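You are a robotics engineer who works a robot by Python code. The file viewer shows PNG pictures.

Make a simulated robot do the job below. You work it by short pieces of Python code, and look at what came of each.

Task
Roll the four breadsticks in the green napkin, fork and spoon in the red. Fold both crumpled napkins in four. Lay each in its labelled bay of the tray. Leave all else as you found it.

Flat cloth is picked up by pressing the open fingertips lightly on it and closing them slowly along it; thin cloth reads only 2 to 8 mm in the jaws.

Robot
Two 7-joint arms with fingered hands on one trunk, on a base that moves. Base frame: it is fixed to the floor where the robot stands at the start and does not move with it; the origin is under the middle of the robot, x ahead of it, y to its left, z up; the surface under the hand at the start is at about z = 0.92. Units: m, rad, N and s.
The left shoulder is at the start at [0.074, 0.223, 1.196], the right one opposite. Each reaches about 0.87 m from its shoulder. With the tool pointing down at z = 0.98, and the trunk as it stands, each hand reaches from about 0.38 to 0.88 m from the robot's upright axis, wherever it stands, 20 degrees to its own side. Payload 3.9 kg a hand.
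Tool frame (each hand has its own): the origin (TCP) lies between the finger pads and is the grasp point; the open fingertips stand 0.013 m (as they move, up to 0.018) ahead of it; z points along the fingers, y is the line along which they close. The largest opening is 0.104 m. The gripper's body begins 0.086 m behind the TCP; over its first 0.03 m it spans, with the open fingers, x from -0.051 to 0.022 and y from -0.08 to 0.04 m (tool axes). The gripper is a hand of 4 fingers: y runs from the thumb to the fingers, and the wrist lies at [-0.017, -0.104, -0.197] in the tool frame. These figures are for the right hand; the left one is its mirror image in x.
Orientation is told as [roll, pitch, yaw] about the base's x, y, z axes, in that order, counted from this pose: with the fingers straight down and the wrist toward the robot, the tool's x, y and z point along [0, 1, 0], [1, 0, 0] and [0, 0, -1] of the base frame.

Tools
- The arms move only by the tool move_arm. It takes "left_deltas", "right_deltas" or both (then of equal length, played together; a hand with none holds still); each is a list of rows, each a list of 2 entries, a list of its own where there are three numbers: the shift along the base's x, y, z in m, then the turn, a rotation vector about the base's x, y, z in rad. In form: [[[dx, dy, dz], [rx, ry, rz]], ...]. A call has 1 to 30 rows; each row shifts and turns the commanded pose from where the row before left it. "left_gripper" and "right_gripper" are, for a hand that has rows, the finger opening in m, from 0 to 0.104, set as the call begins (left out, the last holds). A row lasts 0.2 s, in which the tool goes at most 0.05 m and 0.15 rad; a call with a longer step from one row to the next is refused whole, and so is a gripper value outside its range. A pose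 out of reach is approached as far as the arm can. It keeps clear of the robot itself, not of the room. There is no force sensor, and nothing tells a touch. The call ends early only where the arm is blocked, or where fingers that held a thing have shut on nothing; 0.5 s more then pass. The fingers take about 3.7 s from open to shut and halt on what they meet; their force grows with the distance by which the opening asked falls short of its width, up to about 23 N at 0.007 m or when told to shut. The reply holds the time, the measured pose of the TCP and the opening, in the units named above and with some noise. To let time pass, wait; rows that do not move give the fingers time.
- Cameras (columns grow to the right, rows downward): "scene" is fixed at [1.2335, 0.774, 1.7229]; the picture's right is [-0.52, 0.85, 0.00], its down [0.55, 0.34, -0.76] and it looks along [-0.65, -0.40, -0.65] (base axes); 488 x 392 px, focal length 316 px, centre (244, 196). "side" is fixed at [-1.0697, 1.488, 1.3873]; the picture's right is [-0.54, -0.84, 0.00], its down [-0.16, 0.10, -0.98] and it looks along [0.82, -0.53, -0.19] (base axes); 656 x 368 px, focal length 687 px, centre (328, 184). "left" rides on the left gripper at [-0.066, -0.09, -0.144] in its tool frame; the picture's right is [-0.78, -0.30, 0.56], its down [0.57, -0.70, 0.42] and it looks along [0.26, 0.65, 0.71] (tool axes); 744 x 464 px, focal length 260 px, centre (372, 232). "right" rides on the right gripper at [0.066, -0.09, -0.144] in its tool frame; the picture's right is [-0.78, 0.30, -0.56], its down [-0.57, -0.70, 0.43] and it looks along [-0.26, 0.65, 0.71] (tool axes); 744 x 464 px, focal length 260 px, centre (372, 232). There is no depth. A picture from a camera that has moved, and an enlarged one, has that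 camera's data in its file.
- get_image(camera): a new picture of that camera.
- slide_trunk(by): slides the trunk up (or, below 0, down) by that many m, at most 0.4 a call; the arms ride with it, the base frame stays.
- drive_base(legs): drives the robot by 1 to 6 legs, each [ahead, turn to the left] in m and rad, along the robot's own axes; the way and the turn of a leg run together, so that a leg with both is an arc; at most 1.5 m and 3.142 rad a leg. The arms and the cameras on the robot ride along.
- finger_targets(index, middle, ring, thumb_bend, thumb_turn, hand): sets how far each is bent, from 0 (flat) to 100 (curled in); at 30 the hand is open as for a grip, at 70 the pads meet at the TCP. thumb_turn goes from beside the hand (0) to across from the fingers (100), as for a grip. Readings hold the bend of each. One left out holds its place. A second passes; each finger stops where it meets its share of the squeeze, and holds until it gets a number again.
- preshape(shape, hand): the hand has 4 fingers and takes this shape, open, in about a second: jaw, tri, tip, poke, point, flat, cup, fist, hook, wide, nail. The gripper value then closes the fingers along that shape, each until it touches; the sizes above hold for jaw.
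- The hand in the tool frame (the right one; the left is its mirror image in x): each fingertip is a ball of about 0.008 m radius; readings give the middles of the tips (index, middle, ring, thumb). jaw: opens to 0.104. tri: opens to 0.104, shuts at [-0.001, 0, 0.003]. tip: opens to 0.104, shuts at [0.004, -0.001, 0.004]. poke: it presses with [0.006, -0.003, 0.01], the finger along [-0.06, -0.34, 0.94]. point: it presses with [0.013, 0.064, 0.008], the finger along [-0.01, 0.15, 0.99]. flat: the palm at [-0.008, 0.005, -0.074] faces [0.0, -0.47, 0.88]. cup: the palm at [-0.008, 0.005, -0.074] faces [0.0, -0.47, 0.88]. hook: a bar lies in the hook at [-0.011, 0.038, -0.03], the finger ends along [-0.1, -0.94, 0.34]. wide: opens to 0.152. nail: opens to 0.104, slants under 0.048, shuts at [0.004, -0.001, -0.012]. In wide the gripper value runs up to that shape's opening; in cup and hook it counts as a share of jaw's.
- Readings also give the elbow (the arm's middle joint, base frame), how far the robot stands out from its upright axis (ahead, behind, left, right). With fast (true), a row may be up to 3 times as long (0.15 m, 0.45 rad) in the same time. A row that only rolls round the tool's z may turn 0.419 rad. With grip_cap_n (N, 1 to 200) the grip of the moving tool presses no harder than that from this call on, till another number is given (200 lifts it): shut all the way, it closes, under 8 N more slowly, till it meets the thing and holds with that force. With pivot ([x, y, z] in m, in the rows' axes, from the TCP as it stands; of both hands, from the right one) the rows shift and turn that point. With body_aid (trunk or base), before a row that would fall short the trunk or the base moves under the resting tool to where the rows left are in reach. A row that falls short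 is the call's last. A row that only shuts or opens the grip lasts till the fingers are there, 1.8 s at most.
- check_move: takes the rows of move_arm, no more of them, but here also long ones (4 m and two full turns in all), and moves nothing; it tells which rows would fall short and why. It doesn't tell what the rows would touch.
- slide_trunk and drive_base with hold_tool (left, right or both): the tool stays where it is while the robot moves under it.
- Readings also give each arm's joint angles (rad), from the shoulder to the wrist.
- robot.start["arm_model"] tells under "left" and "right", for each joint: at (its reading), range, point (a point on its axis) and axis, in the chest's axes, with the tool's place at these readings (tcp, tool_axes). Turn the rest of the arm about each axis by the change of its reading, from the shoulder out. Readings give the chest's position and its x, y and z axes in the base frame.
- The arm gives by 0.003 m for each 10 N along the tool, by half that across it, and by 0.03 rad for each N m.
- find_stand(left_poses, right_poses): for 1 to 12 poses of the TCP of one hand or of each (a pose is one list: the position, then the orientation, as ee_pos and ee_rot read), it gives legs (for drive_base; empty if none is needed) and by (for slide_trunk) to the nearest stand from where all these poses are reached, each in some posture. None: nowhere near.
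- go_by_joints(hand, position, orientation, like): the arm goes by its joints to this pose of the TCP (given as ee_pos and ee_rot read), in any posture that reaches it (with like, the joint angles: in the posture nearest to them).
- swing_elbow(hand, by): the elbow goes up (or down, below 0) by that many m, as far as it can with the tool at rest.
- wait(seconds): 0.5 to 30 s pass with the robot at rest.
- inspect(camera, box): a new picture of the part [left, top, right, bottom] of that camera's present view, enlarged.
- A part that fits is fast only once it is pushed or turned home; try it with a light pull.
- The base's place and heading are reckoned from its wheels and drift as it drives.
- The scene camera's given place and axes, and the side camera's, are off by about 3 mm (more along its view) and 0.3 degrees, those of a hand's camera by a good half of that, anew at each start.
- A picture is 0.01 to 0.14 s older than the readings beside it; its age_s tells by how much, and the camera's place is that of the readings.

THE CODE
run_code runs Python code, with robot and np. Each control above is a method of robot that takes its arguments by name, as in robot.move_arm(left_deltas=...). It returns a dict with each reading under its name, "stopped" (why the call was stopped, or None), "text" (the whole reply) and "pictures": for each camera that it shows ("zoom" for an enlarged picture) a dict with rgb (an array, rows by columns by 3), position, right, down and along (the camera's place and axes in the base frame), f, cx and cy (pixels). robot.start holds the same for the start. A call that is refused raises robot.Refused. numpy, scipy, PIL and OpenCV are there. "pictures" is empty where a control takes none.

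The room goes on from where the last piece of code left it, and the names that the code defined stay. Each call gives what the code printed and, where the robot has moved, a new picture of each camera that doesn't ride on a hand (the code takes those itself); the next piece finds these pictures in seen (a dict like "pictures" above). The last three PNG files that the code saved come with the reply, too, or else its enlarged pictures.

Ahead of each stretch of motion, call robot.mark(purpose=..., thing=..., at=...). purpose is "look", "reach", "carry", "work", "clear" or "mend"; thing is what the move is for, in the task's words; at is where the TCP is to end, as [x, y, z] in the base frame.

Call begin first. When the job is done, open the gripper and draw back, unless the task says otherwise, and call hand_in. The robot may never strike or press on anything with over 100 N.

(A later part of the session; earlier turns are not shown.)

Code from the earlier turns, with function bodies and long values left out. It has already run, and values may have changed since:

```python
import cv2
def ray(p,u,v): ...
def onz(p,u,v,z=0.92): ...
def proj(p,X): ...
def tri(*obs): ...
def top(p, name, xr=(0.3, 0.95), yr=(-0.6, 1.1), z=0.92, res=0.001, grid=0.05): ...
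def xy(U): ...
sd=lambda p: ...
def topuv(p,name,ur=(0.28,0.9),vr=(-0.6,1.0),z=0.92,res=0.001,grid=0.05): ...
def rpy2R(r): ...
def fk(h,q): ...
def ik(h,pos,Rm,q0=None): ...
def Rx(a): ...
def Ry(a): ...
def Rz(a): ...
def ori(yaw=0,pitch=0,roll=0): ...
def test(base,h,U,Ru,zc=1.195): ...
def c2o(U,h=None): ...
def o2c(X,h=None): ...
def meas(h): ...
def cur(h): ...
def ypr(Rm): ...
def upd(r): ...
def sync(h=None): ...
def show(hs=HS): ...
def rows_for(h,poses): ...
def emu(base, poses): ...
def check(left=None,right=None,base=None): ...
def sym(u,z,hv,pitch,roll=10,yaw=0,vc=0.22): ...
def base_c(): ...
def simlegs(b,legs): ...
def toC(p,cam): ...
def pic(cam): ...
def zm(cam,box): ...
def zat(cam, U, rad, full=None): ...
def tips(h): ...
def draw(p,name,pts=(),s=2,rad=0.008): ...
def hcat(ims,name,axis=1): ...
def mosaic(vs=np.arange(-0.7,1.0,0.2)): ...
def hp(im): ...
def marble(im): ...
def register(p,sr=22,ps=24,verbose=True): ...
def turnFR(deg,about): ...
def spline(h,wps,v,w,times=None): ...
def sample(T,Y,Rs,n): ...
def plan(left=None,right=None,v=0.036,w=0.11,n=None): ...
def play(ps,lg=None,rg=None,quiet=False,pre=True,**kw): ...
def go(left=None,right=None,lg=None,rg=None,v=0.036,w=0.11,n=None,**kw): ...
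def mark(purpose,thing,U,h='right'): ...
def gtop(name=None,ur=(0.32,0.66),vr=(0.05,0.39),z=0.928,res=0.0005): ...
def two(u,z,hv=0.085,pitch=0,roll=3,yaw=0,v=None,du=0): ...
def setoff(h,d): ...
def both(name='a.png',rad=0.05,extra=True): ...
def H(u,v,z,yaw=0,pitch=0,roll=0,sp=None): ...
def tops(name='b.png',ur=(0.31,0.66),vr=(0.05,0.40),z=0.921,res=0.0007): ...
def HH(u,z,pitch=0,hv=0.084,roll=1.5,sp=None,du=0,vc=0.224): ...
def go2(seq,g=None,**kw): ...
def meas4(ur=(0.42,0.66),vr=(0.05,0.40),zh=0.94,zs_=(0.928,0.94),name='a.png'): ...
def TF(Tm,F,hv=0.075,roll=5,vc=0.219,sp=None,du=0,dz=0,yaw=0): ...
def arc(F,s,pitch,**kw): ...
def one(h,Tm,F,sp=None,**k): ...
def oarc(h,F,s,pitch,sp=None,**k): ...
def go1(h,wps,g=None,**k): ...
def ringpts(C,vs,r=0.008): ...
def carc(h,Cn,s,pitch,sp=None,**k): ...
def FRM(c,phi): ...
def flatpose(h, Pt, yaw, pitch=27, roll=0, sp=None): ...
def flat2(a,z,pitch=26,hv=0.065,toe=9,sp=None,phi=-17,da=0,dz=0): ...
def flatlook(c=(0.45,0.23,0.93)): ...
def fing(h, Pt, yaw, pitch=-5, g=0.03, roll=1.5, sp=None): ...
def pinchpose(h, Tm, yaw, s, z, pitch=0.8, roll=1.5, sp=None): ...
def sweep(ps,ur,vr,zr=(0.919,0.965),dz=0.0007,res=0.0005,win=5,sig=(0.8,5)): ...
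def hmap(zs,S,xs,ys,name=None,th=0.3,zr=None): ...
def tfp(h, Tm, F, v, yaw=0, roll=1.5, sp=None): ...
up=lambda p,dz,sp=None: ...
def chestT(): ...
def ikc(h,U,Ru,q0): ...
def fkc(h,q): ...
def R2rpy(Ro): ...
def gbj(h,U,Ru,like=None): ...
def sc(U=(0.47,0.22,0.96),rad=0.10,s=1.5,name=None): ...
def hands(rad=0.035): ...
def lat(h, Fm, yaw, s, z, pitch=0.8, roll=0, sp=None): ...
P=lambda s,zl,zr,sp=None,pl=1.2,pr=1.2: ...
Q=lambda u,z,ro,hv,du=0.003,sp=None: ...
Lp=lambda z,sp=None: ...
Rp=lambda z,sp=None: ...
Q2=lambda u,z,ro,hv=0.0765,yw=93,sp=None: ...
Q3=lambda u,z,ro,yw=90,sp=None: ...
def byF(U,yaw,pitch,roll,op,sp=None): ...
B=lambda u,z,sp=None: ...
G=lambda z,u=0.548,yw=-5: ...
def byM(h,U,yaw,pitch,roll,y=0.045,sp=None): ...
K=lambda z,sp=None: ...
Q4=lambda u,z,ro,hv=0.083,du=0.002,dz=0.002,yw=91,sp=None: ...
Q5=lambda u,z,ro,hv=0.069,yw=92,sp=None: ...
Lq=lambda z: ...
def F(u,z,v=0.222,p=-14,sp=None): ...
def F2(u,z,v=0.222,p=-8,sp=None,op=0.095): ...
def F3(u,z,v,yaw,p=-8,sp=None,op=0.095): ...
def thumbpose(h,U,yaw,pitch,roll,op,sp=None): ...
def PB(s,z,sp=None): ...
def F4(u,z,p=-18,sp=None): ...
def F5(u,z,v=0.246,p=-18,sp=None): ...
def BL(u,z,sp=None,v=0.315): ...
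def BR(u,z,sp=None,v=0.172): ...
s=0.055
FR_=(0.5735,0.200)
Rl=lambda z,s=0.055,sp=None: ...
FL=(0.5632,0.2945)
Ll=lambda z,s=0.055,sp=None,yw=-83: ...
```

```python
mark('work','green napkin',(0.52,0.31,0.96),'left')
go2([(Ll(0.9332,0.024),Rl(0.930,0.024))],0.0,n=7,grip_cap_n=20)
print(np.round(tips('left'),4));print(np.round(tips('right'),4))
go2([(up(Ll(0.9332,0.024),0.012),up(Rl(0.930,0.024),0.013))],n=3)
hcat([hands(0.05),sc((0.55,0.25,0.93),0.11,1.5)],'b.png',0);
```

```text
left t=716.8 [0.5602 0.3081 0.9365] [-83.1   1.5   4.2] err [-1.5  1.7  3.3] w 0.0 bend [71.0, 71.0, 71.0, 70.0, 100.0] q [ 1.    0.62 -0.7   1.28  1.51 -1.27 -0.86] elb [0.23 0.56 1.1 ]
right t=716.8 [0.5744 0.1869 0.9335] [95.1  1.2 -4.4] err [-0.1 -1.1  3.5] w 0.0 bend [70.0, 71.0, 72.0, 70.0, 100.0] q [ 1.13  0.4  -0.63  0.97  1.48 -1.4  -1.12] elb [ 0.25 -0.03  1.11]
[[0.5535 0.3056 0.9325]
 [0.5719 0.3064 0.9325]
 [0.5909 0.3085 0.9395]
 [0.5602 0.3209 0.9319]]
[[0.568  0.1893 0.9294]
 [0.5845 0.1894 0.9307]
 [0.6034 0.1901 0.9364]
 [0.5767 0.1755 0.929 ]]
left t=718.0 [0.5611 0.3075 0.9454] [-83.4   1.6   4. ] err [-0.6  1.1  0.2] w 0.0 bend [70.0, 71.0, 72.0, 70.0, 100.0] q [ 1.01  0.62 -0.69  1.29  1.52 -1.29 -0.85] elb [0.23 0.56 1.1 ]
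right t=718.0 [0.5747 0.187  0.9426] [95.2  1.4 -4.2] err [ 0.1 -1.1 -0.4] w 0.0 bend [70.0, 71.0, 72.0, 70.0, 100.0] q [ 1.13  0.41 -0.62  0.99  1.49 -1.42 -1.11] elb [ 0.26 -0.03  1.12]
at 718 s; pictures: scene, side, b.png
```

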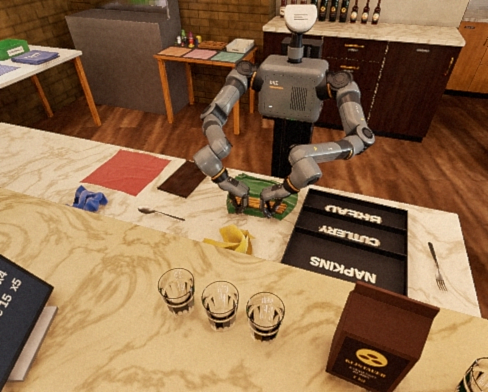

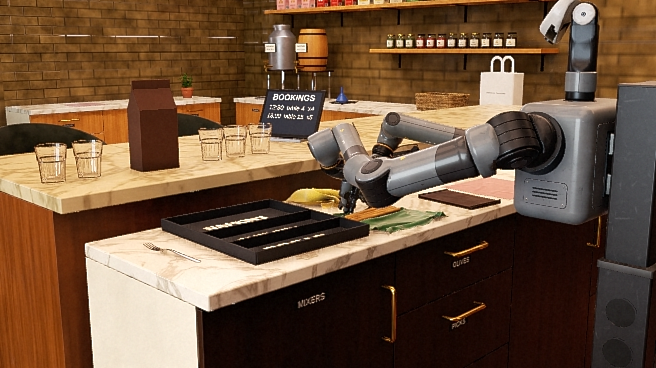

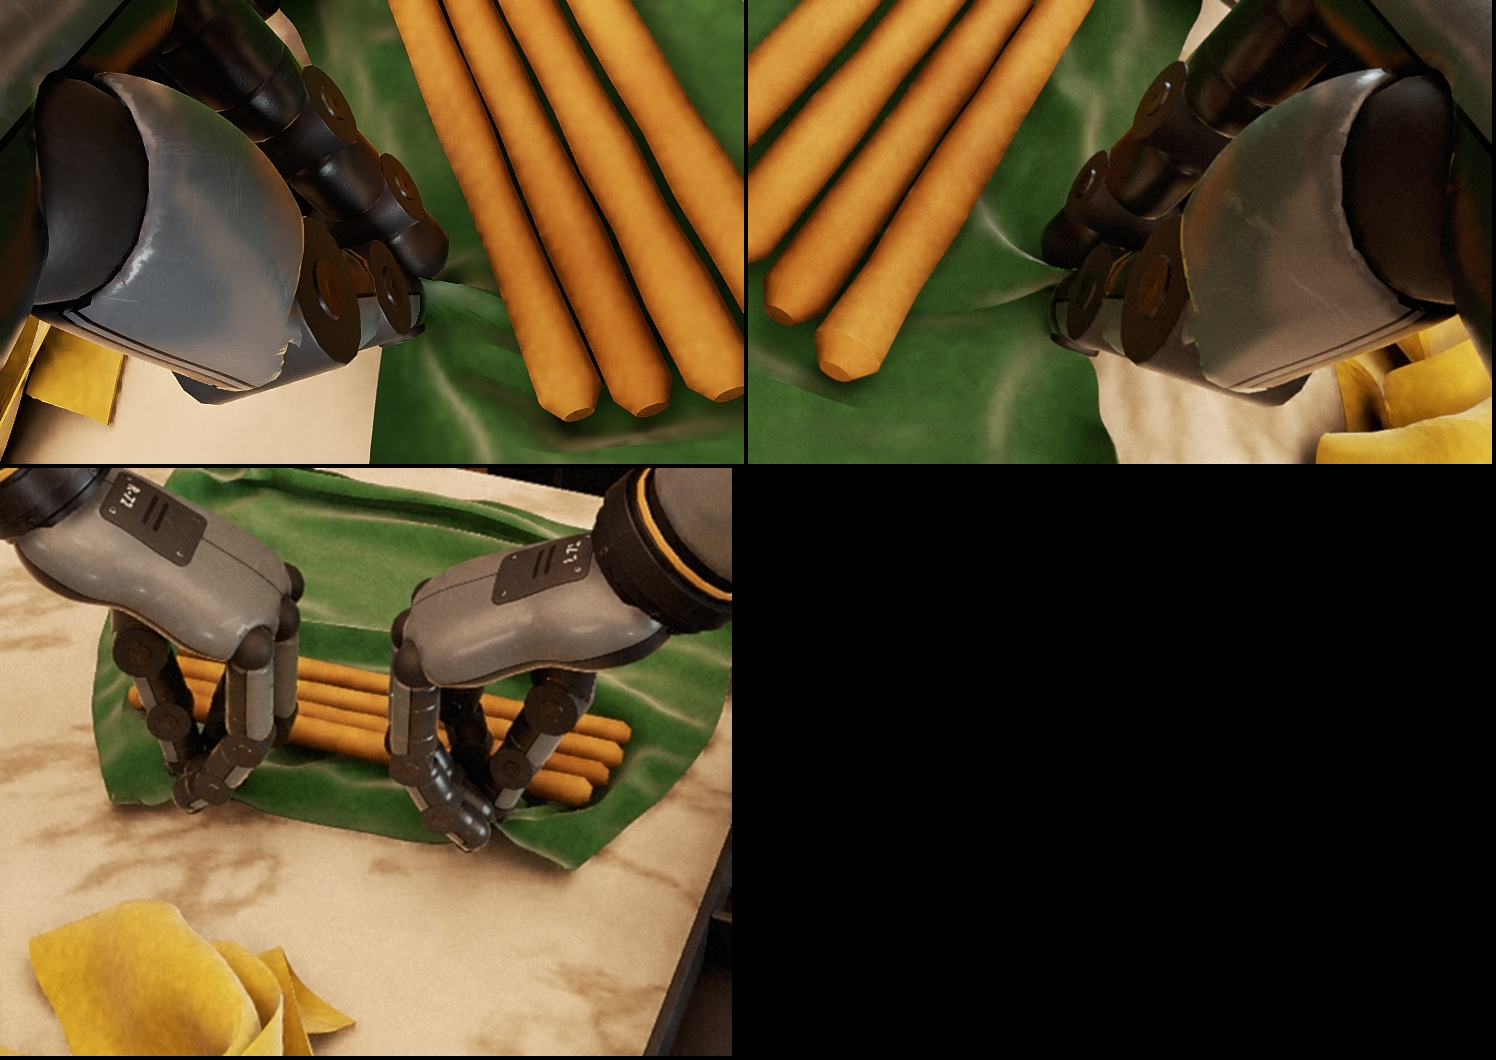

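```python
vc=0.2472
Q6=lambda u,z,ro,du=0.0,yl=-88,yr=92,hv=0.0605,dz=0.002,sp=None:(H(u-du,vc+hv,z+dz,yl,1.2,ro,sp),H(u+du,vc-hv,z,yr,1.2,-ro,sp))
go2([Q6(0.563,0.953,14,0.005,-85,94),Q6(0.549,0.962,28,0.004,-87,93),Q6(0.532,0.964,40,0.003)],n=9)
l,r_=pic('left'),pic('right')
hcat([hcat([draw(zat('left',(0.52,0.30,0.94),0.05,l),None,[],1),draw(zat('right',(0.52,0.2,0.94),0.05,r_),None,[],1)],None),hcat([sc((0.53,0.25,0.93),0.11,1.5),draw(zat('side',(0.52,0.3,0.94),0.07),None,[],1.1)],None)],'b.png',0);
```

```text
left t=723.4 [0.528  0.3084 0.9659] [-88.1   1.4  40. ] err [-1.   0.7 -0.1] w 0.0 bend [70.0, 71.0, 72.0, 70.0, 100.0] q [ 0.65  0.85 -0.68  1.96  0.99 -0.87 -0.79] elb [0.15 0.64 1.06]
right t=723.4 [0.5349 0.1857 0.9633] [ 91.9   1.3 -39.9] err [-0.1 -1.  -0.7] w 0.0 bend [70.0, 71.0, 72.0, 70.0, 100.0] q [ 0.66  0.68 -0.65  1.89  0.95 -0.96 -0.88] elb [ 0.17 -0.14  1.03]
at 724 s; pictures: scene, side, b.png
```

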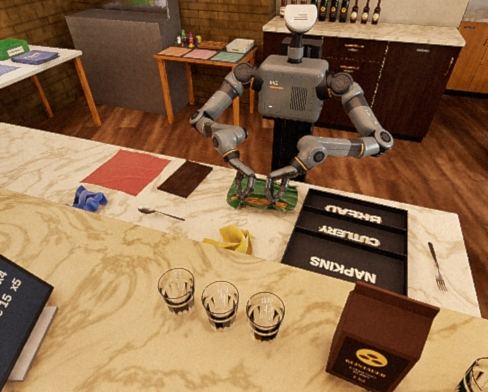

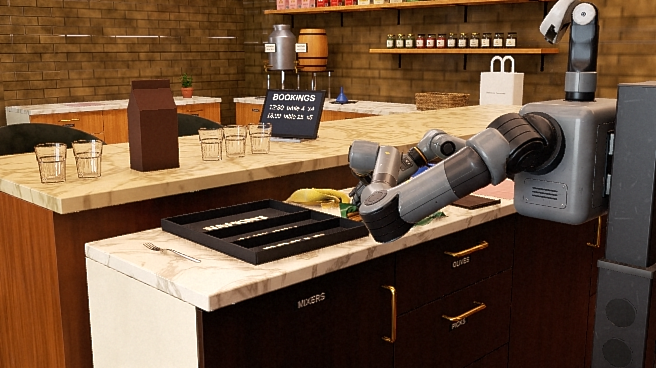

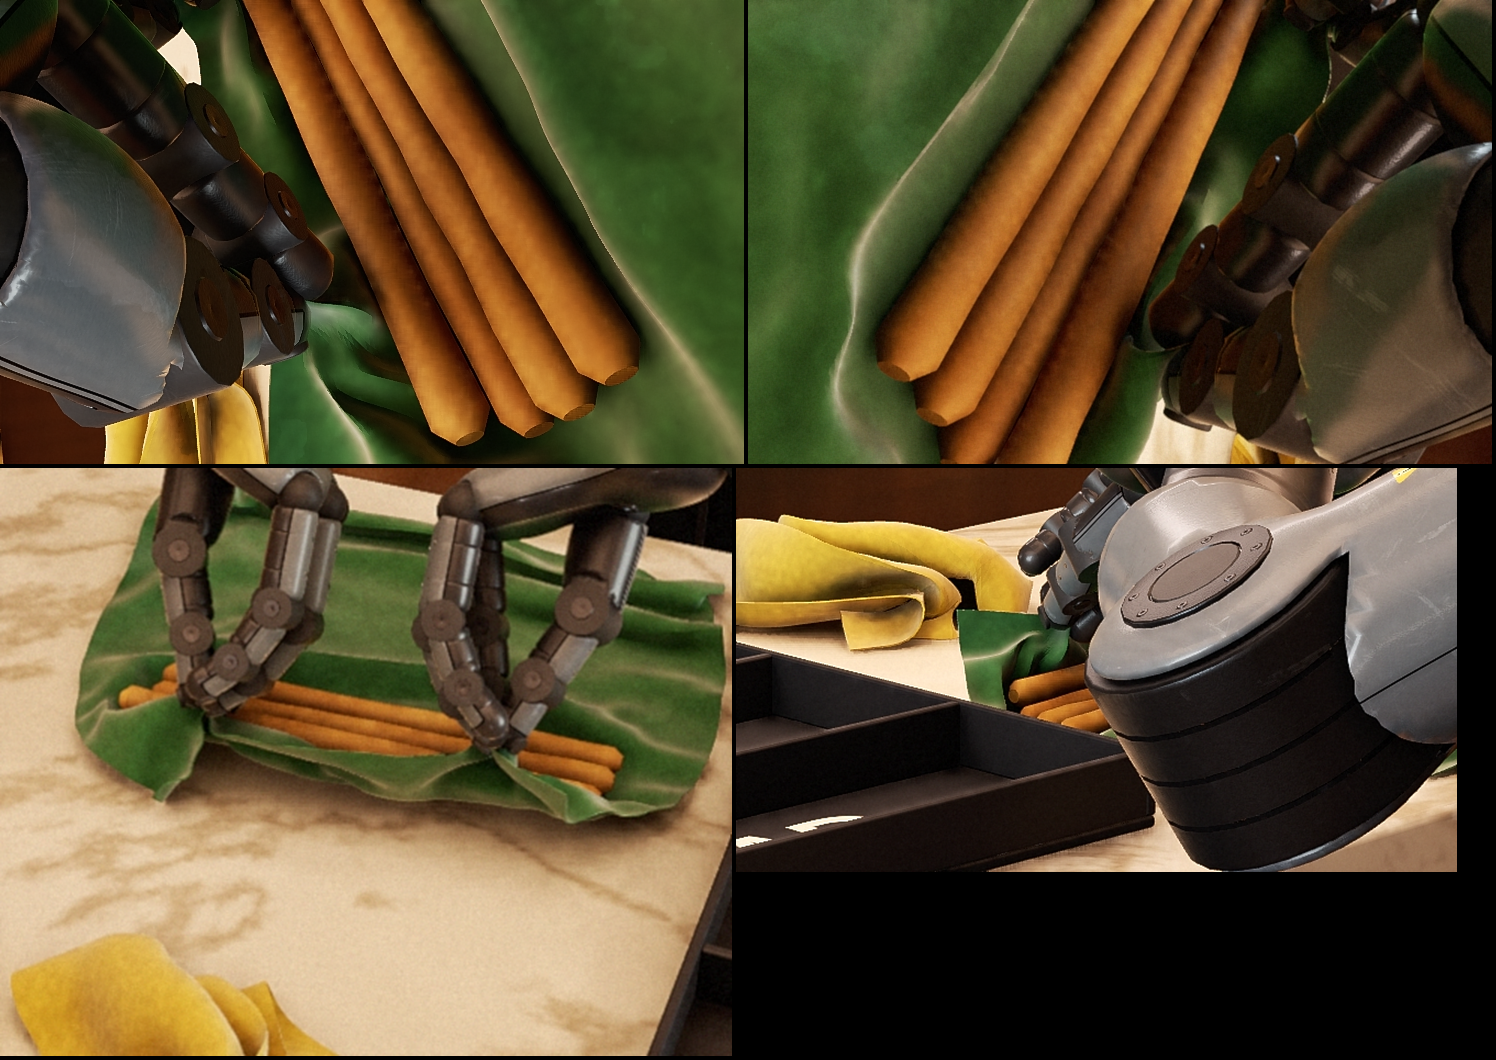

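```python
l,r_=pic('left'),pic('right')
zl=zat('left',(0.52,0.35,0.935),0.045,l); zr=zat('right',(0.52,0.15,0.935),0.045,r_)
def xsec(p,v,ur=(0.42,0.60),zr=(0.915,0.99),res=0.00025):
    us=np.arange(ur[0],ur[1],res); zs=np.arange(zr[1],zr[0],-res)
    U,Z=np.meshgrid(us,zs); W=np.stack([U,np.full_like(U,v),Z],-1)
    uv=proj(p,W).astype(np.float32)
    im=cv2.remap(np.ascontiguousarray(p['rgb']).astype(np.uint8),uv[...,0]-0.5,uv[...,1]-0.5,cv2.INTER_CUBIC)
    for u in np.arange(np.ceil(ur[0]*100)/100,ur[1],0.01):
        c=int(round((u-ur[0])/res)); cv2.line(im,(c,0),(c,im.shape[0]),(0,255,255),1) if round(u*100)%2==0 else None
        if round(u*100)%2==0: cv2.putText(im,'%.2f'%u,(c-16,12),0,0.42,(255,255,255),1)
    for z in np.arange(0.92,zr[1],0.01):
        r=int(round((zr[1]-z)/res)); cv2.line(im,(0,r),(im.shape[1],r),(0,255,255),1); cv2.putText(im,'%.2f'%z,(2,r-2),0,0.42,(255,255,255),1)
    return im
hcat([hcat([xsec(zl,0.349),xsec(zr,0.151)],None),hcat([draw(l,None,[],1),draw(r_,None,[],1)],None)],'a.png',0);
```

```text
at 724 s; pictures: a.png
```

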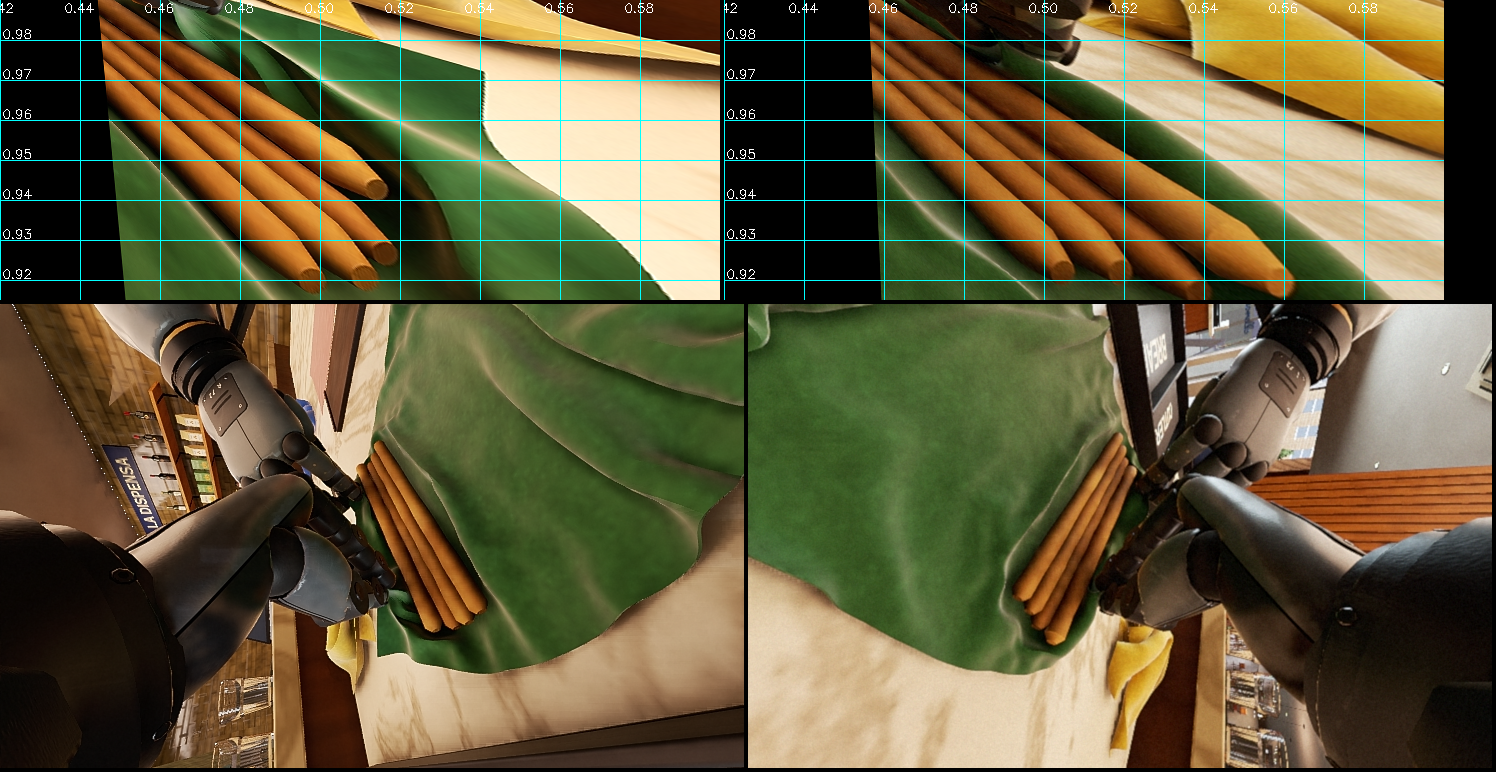

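```python
go2([Q6(0.520,0.967,46,-0.001,dz=0.0),Q6(0.507,0.968,52,-0.003,dz=0.0)],n=6)
l,r_=pic('left'),pic('right')
hcat([hcat([draw(zat('left',(0.50,0.31,0.94),0.05,l),None,[],1),draw(zat('right',(0.50,0.19,0.94),0.05,r_),None,[],1)],None),hcat([sc((0.51,0.25,0.93),0.11,1.5),draw(zat('side',(0.51,0.3,0.94),0.07),None,[],1.1)],None)],'b.png',0);
```

```text
left t=725.6 [0.5088 0.3087 0.9678] [-88.2   1.3  52. ] err [-1.2  1.  -0.2] w 0.0 bend [70.0, 71.0, 72.0, 70.0, 100.0] q [ 0.48  0.87 -0.69  2.1   0.66 -0.73 -0.74] elb [0.11 0.65 1.04]
right t=725.6 [0.5038 0.1855 0.9672] [ 92.    1.2 -52.2] err [-0.2 -1.2 -0.8] w 0.0 bend [70.0, 71.0, 72.0, 70.0, 100.0] q [ 0.48  0.71 -0.66  2.08  0.65 -0.82 -0.84] elb [ 0.12 -0.15  1.01]
at 726 s; pictures: scene, side, b.png
```

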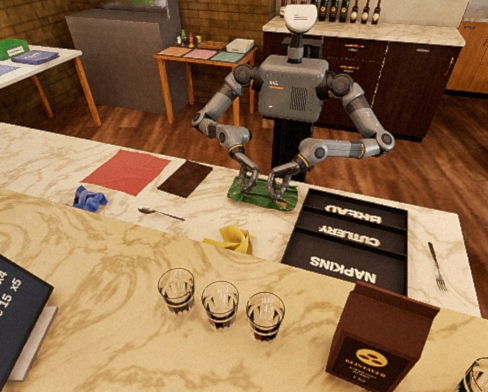

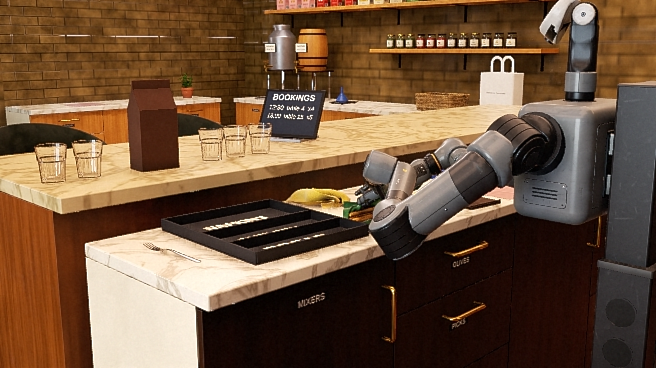

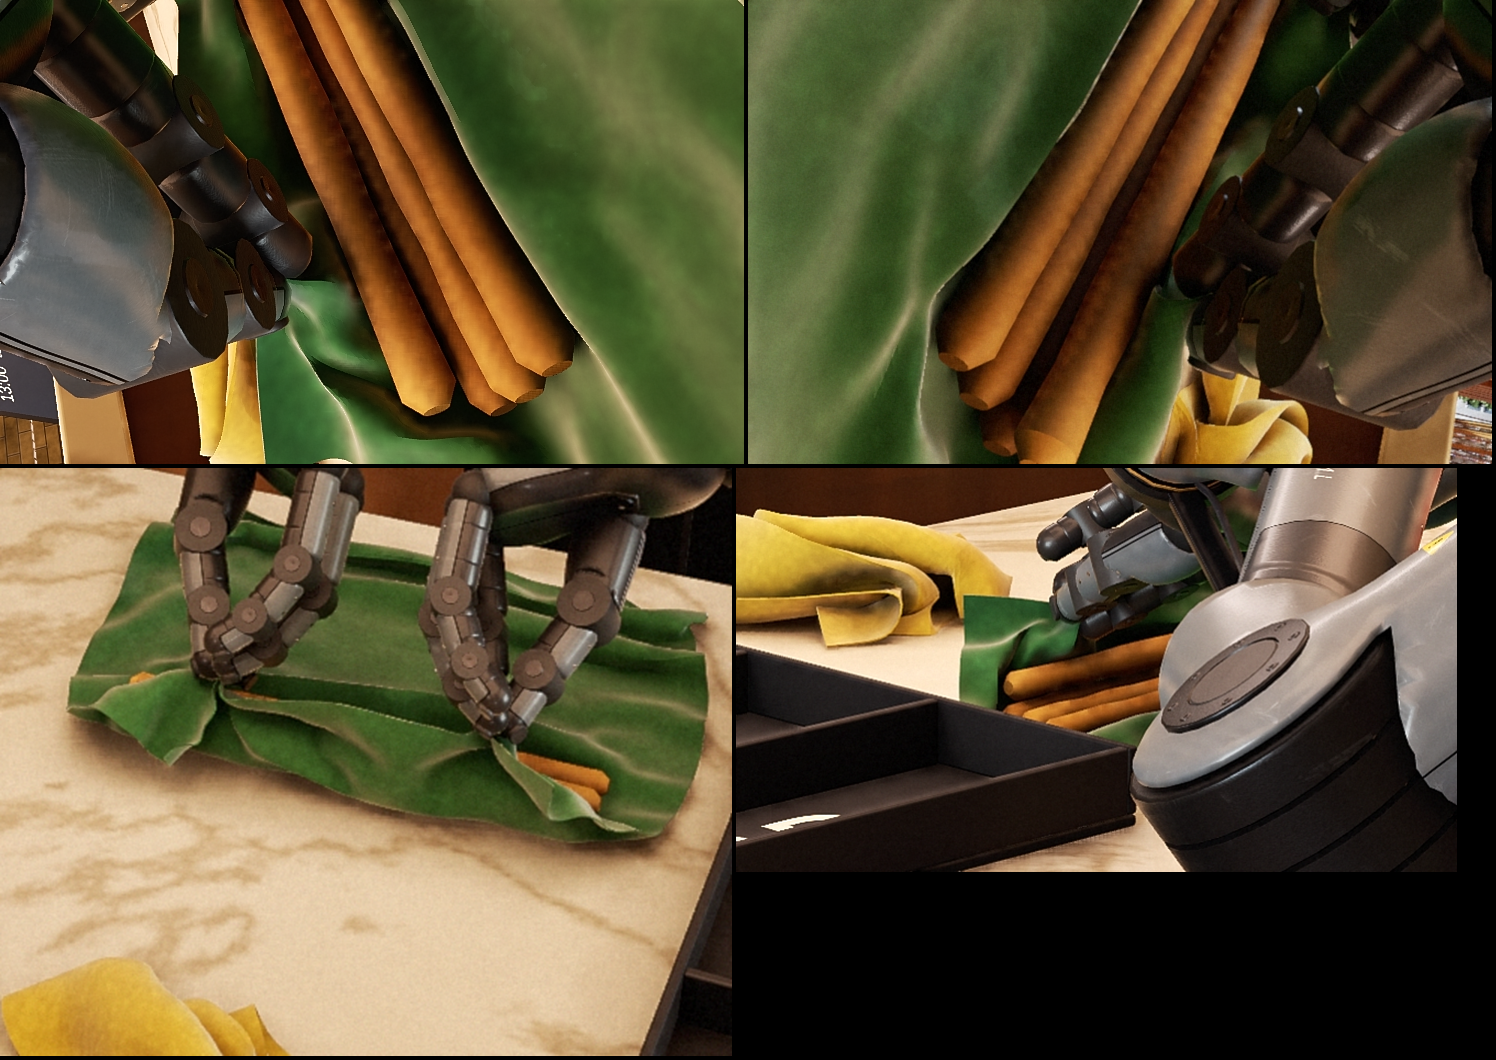

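```python
l,r_=pic('left'),pic('right')
zl=zat('left',(0.50,0.33,0.945),0.028,l); zr=zat('right',(0.495,0.165,0.94),0.028,r_); zs=zat('side',(0.50,0.33,0.945),0.04)
hcat([hcat([draw(zl,None,[],1.2),draw(zr,None,[],1.2)],None),hcat([draw(zs,None,[],1.3),sc((0.50,0.33,0.94),0.06,1.5)],None)],'b.png',0)
print(zl['rgb'].shape,zs['rgb'].shape)
ZL,ZR,ZS=zl,zr,zs
```

```text
(464, 744, 3) (368, 656, 3)
at 726 s; pictures: b.png
```

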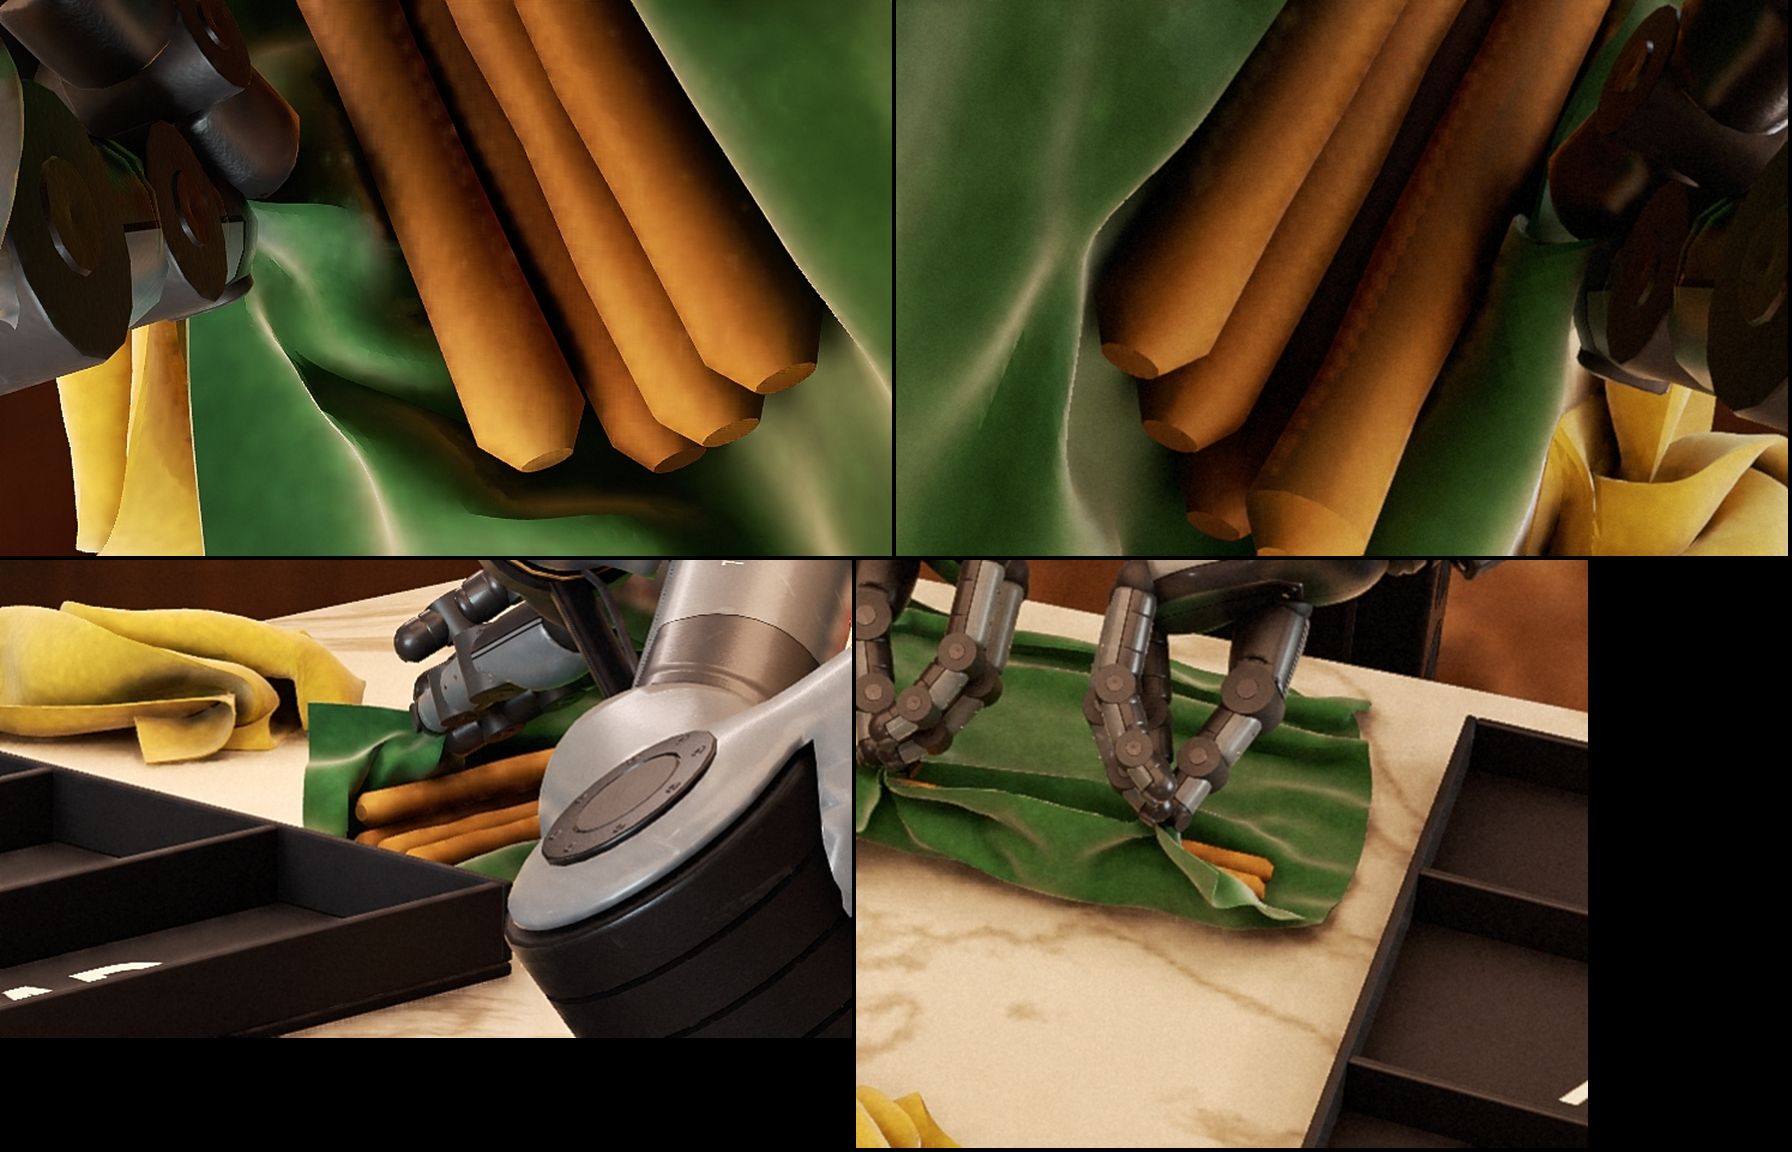

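```python
for nm,a,b in (('top',(547,461),(361,808-560)),('front',(680,460),(362,838-560)),('mid',(731,433),(383,845-560)),('rear',(786,378),(412,855-560))):
    X,e=tri((ZL,a[0]/1.2,a[1]/1.2),(ZS,b[0]/1.3,b[1]/1.3)); print(nm,np.round(X,4),np.round(np.array(e)*1000,1))
for nm,a in (('rear',(1130-896,360)),('mid',(1168-896,435)),('front',(1212-896,525)),('top',(1280-896,565))):
    p=np.array(ZR['position']); d=ray(ZR,a[0]/1.2,a[1]/1.2)
    print(nm,[np.round(p+d*(v-p[1])/d[1],4) for v in (0.153,0.157)], np.round(onz(ZR,a[0]/1.2,a[1]/1.2,0.928),4))
print(ZL['position'],ZR['position'])
```

```text
top [0.5179 0.3443 0.9386] [2.4 2.4]
front [0.5108 0.3503 0.9294] [3.3 3.3]
mid [0.4981 0.3531 0.9297] [3.3 3.3]
rear [0.4835 0.3543 0.9296] [2.8 2.8]
rear [array([0.4998, 0.153 , 0.9211]), array([0.5091, 0.157 , 0.9159])] [0.4876 0.1478 0.928 ]
mid [array([0.5158, 0.153 , 0.9208]), array([0.5261, 0.157 , 0.9155])] [0.5016 0.1475 0.928 ]
front [array([0.5383, 0.153 , 0.92  ]), array([0.5501, 0.157 , 0.9147])] [0.5206 0.147  0.928 ]
top [array([0.5448, 0.153 , 0.9273]), array([0.557 , 0.157 , 0.9225])] [0.5431 0.1524 0.928 ]
[0.3523 0.3947 1.0017] [0.3536 0.0904 1.0031]
at 726 s; pictures: none, as the robot has not moved
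```

```python
go2([Q6(0.512,0.978,48,-0.002,dz=0.0,sp=0.008),Q6(0.514,0.988,44,-0.002,dz=0.0,sp=0.008)])
l,r_=pic('left'),pic('right')
hcat([hcat([draw(zat('left',(0.505,0.32,0.945),0.05,l),None,[],1),draw(zat('right',(0.505,0.18,0.945),0.05,r_),None,[],1)],None),hcat([sc((0.51,0.25,0.93),0.11,1.5),draw(zat('side',(0.51,0.32,0.95),0.05),None,[],1.1)],None)],'b.png',0);
```

```text
left t=726.8 [0.5156 0.3088 0.9883] [-87.9   1.2  44.1] err [-0.4  1.1  0.3] w 0.0 bend [70.0, 71.0, 72.0, 70.0, 100.0] q [ 0.62  0.9  -0.67  2.06  0.9  -0.85 -0.73] elb [0.14 0.65 1.06]
right t=726.8 [0.5124 0.1857 0.9872] [ 91.9   1.1 -44.2] err [ 0.4 -1.  -0.8] w 0.0 bend [70.0, 71.0, 72.0, 70.0, 100.0] q [ 0.61  0.72 -0.64  2.03  0.85 -0.96 -0.81] elb [ 0.15 -0.15  1.03]
at 727 s; pictures: scene, side, b.png
```

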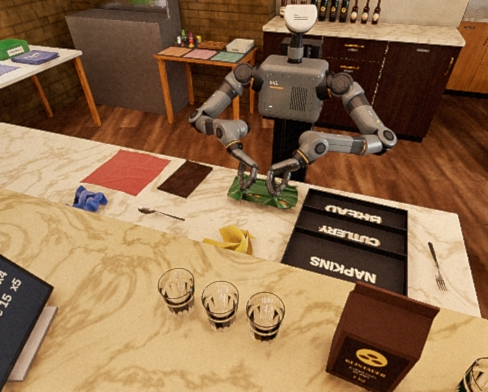

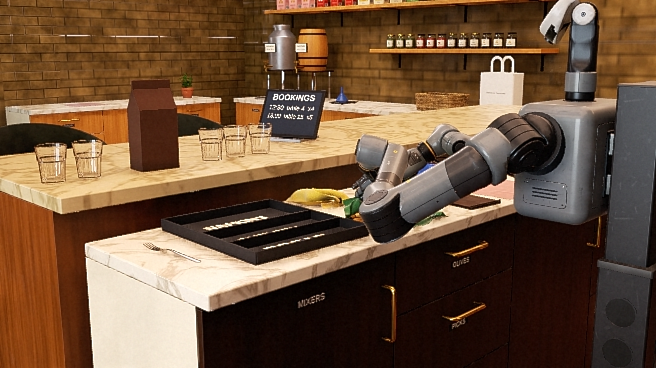

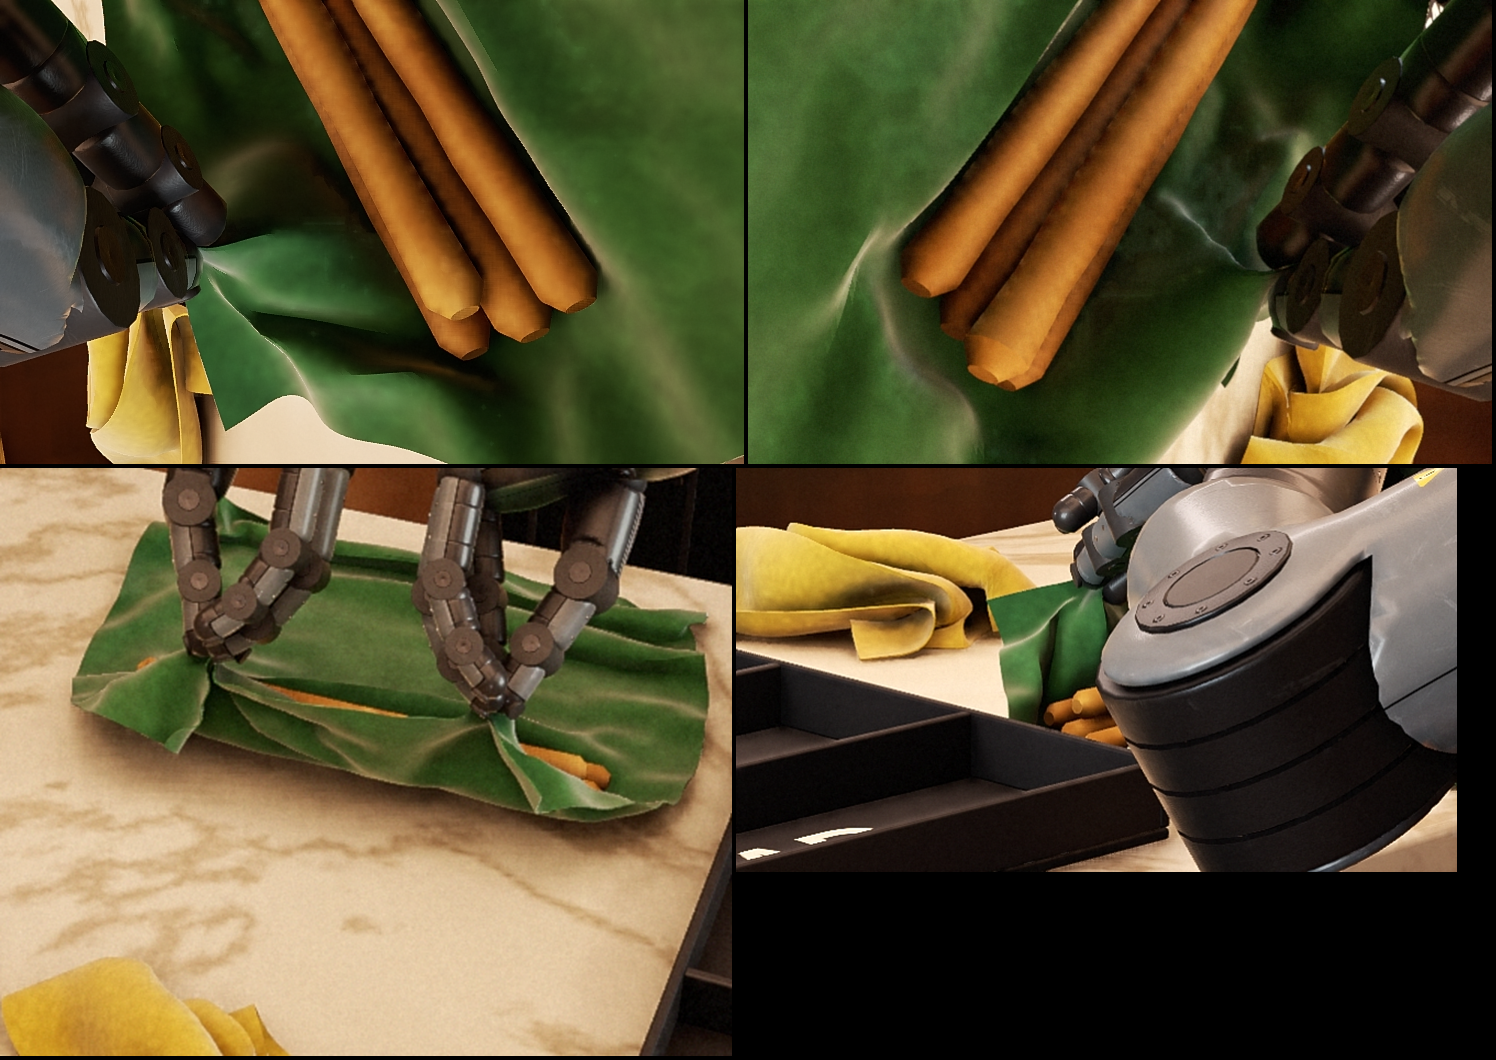

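```python
zl=zat('left',(0.505,0.32,0.945),0.05,l); zr=zat('right',(0.505,0.18,0.945),0.05,r_)
for a in ((573,303),(532,337),(470,354),(458,313)):
    p=np.array(zl['position']); d=ray(zl,*a); print(np.round(p+d*(0.3535-p[1])/d[1],4))
for a in ((917-748,289),(955-748,333),(1005-748,385),(985-748,375)):
    p=np.array(zr['position']); d=ray(zr,*a); print(np.round(p+d*(0.148-p[1])/d[1],4))
hcat([top(l,None,(0.32,0.56),(0.08,0.42),0.925,0.0005,0.02),top(r_,None,(0.32,0.56),(0.08,0.42),0.925,0.0005,0.02)],'a.png');
```

```text
[0.4787 0.3535 0.9327]
[0.4911 0.3535 0.9336]
[0.4928 0.3535 0.9464]
[0.4728 0.3535 0.9597]
[0.4841 0.148  0.9277]
[0.4988 0.148  0.9278]
[0.5181 0.148  0.9296]
[0.5153 0.148  0.926 ]
at 730 s; pictures: a.png
```

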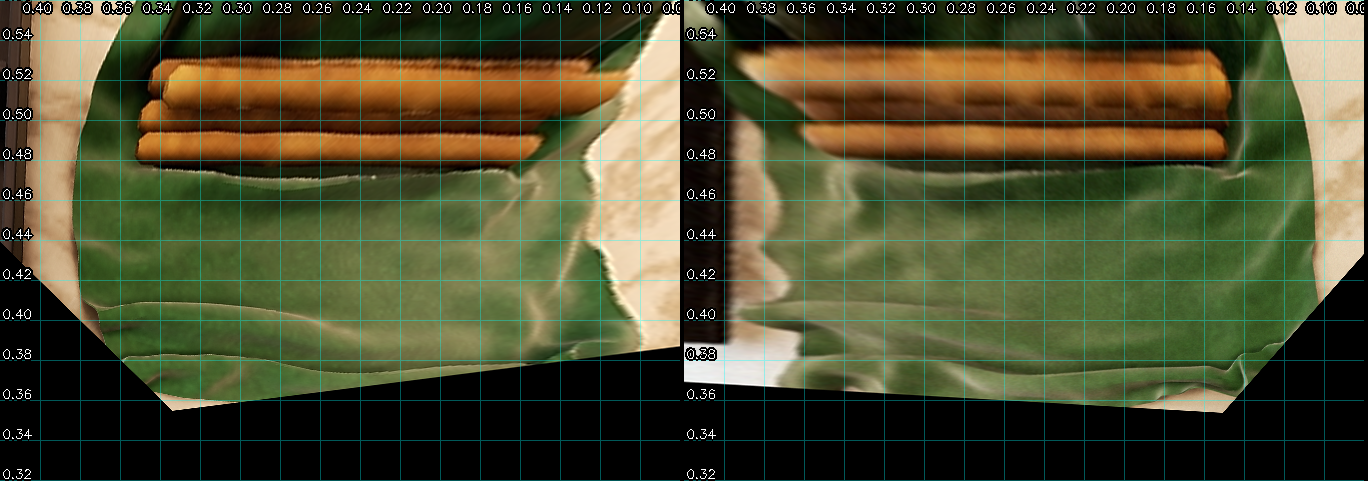

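```python
go2([Q6(0.497,0.984,50,-0.001,dz=0.0),Q6(0.482,0.973,55,0.0,dz=0.0),Q6(0.474,0.963,57,0.0,dz=0.0,sp=0.008)],n=7)
l,r_=pic('left'),pic('right')
hcat([hcat([draw(zat('left',(0.49,0.32,0.945),0.05,l),None,[],1),draw(zat('right',(0.49,0.18,0.945),0.05,r_),None,[],1)],None),hcat([sc((0.49,0.25,0.93),0.11,1.5),draw(zat('side',(0.50,0.32,0.95),0.05),None,[],1.1)],None)],'b.png',0);
```

```text
left t=734.9 [0.4728 0.3083 0.9636] [-88.2   1.5  56.9] err [-1.2  0.6  0.6] w 0.0 bend [70.0, 71.0, 72.0, 70.0, 100.0] q [ 0.32  0.87 -0.68  2.21  0.45 -0.68 -0.69] elb [0.07 0.66 1.02]
right t=734.9 [0.4736 0.1854 0.9622] [ 92.1   1.1 -56.9] err [-0.4 -1.3 -0.8] w 0.0 bend [70.0, 71.0, 72.0, 70.0, 100.0] q [ 0.35  0.72 -0.68  2.18  0.48 -0.76 -0.82] elb [ 0.09 -0.16  0.99]
at 735 s; pictures: scene, side, b.png
```

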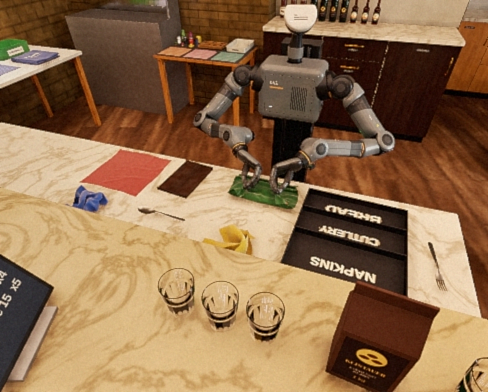

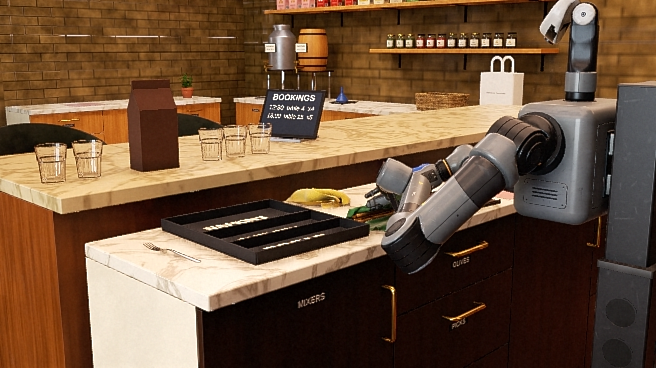

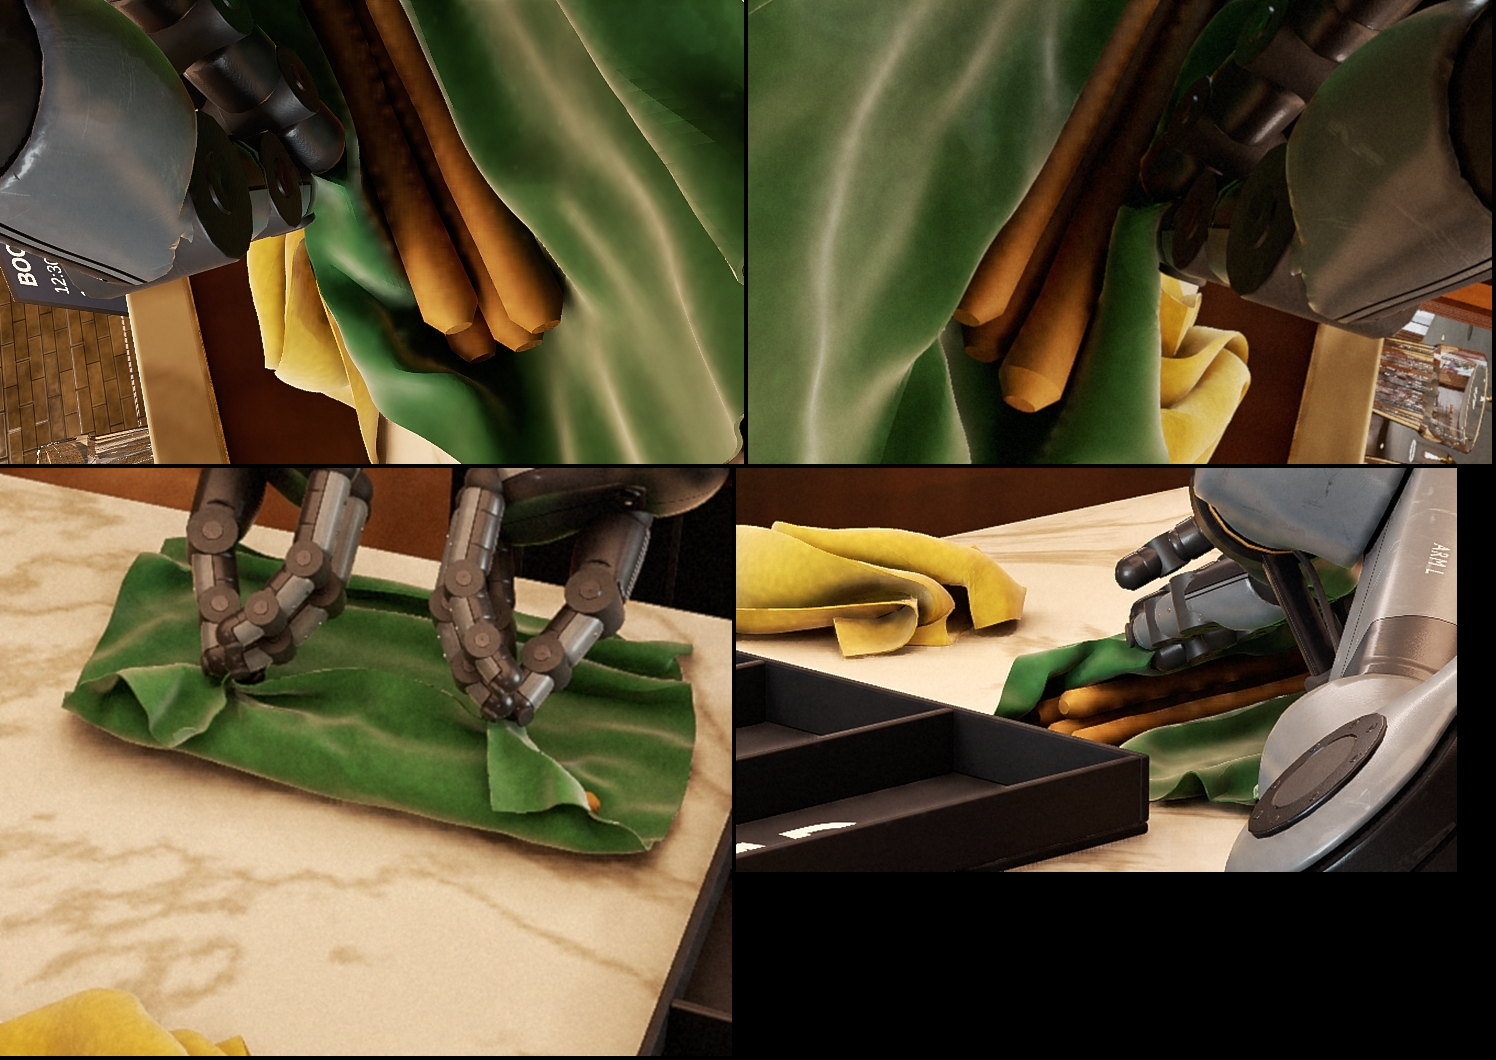

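```python
mark('clear','green napkin',(0.42,0.33,0.99),'left')
go2([Q6(0.470,0.962,57,0.0,dz=0.0,hv=0.079)],0.0385,n=7)
l,r_=pic('left'),pic('right')
im1=hcat([draw(zat('left',(0.49,0.32,0.945),0.05,l),None,[],1),draw(zat('right',(0.49,0.18,0.945),0.05,r_),None,[],1)],None)
go2([Q6(0.455,0.972,52,0.0,dz=0.0,hv=0.081),Q6(0.425,0.985,30,0.0,dz=0.0,hv=0.085)],n=6)
meas4((0.32,0.58),(0.06,0.42),0.935,(0.925,0.94),'a.png')
hcat([im1,hcat([sc((0.47,0.25,0.93),0.12,1.5),draw(zat('side',(0.48,0.32,0.95),0.05),None,[],1.1)],None)],'b.png',0);
```

```text
left t=737.2 [0.4687 0.3269 0.9614] [-88.1   1.5  56.8] err [-1.3  0.7 -0.6] w 0.0391 bend [55.0, 55.0, 56.0, 55.0, 100.0] q [ 0.29  0.94 -0.65  2.23  0.49 -0.64 -0.7 ] elb [0.06 0.67 1.03]
right t=737.2 [0.4697 0.1671 0.9606] [ 92.3   1.1 -56.8] err [-0.3 -1.1 -1.4] w 0.039 bend [56.0, 55.0, 56.0, 55.0, 100.0] q [ 0.32  0.78 -0.66  2.21  0.52 -0.73 -0.83] elb [ 0.08 -0.18  1.  ]
left t=739.6 [0.4255 0.3331 0.984 ] [-87.9   1.3  30. ] err [ 0.5  0.9 -1. ] w 0.0391 bend [55.0, 55.0, 56.0, 55.0, 100.0] q [ 0.52  1.11 -0.57  2.29  1.17 -0.96 -0.61] elb [0.1  0.69 1.09]
right t=739.6 [0.4245 0.1622 0.9847] [ 92.    1.1 -30.3] err [-0.5 -0.  -0.3] w 0.039 bend [56.0, 55.0, 56.0, 55.0, 100.0] q [ 0.53  0.88 -0.56  2.26  1.07 -1.13 -0.66] elb [ 0.12 -0.19  1.05]
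at 740 s; pictures: scene, side, a.png, b.png
```

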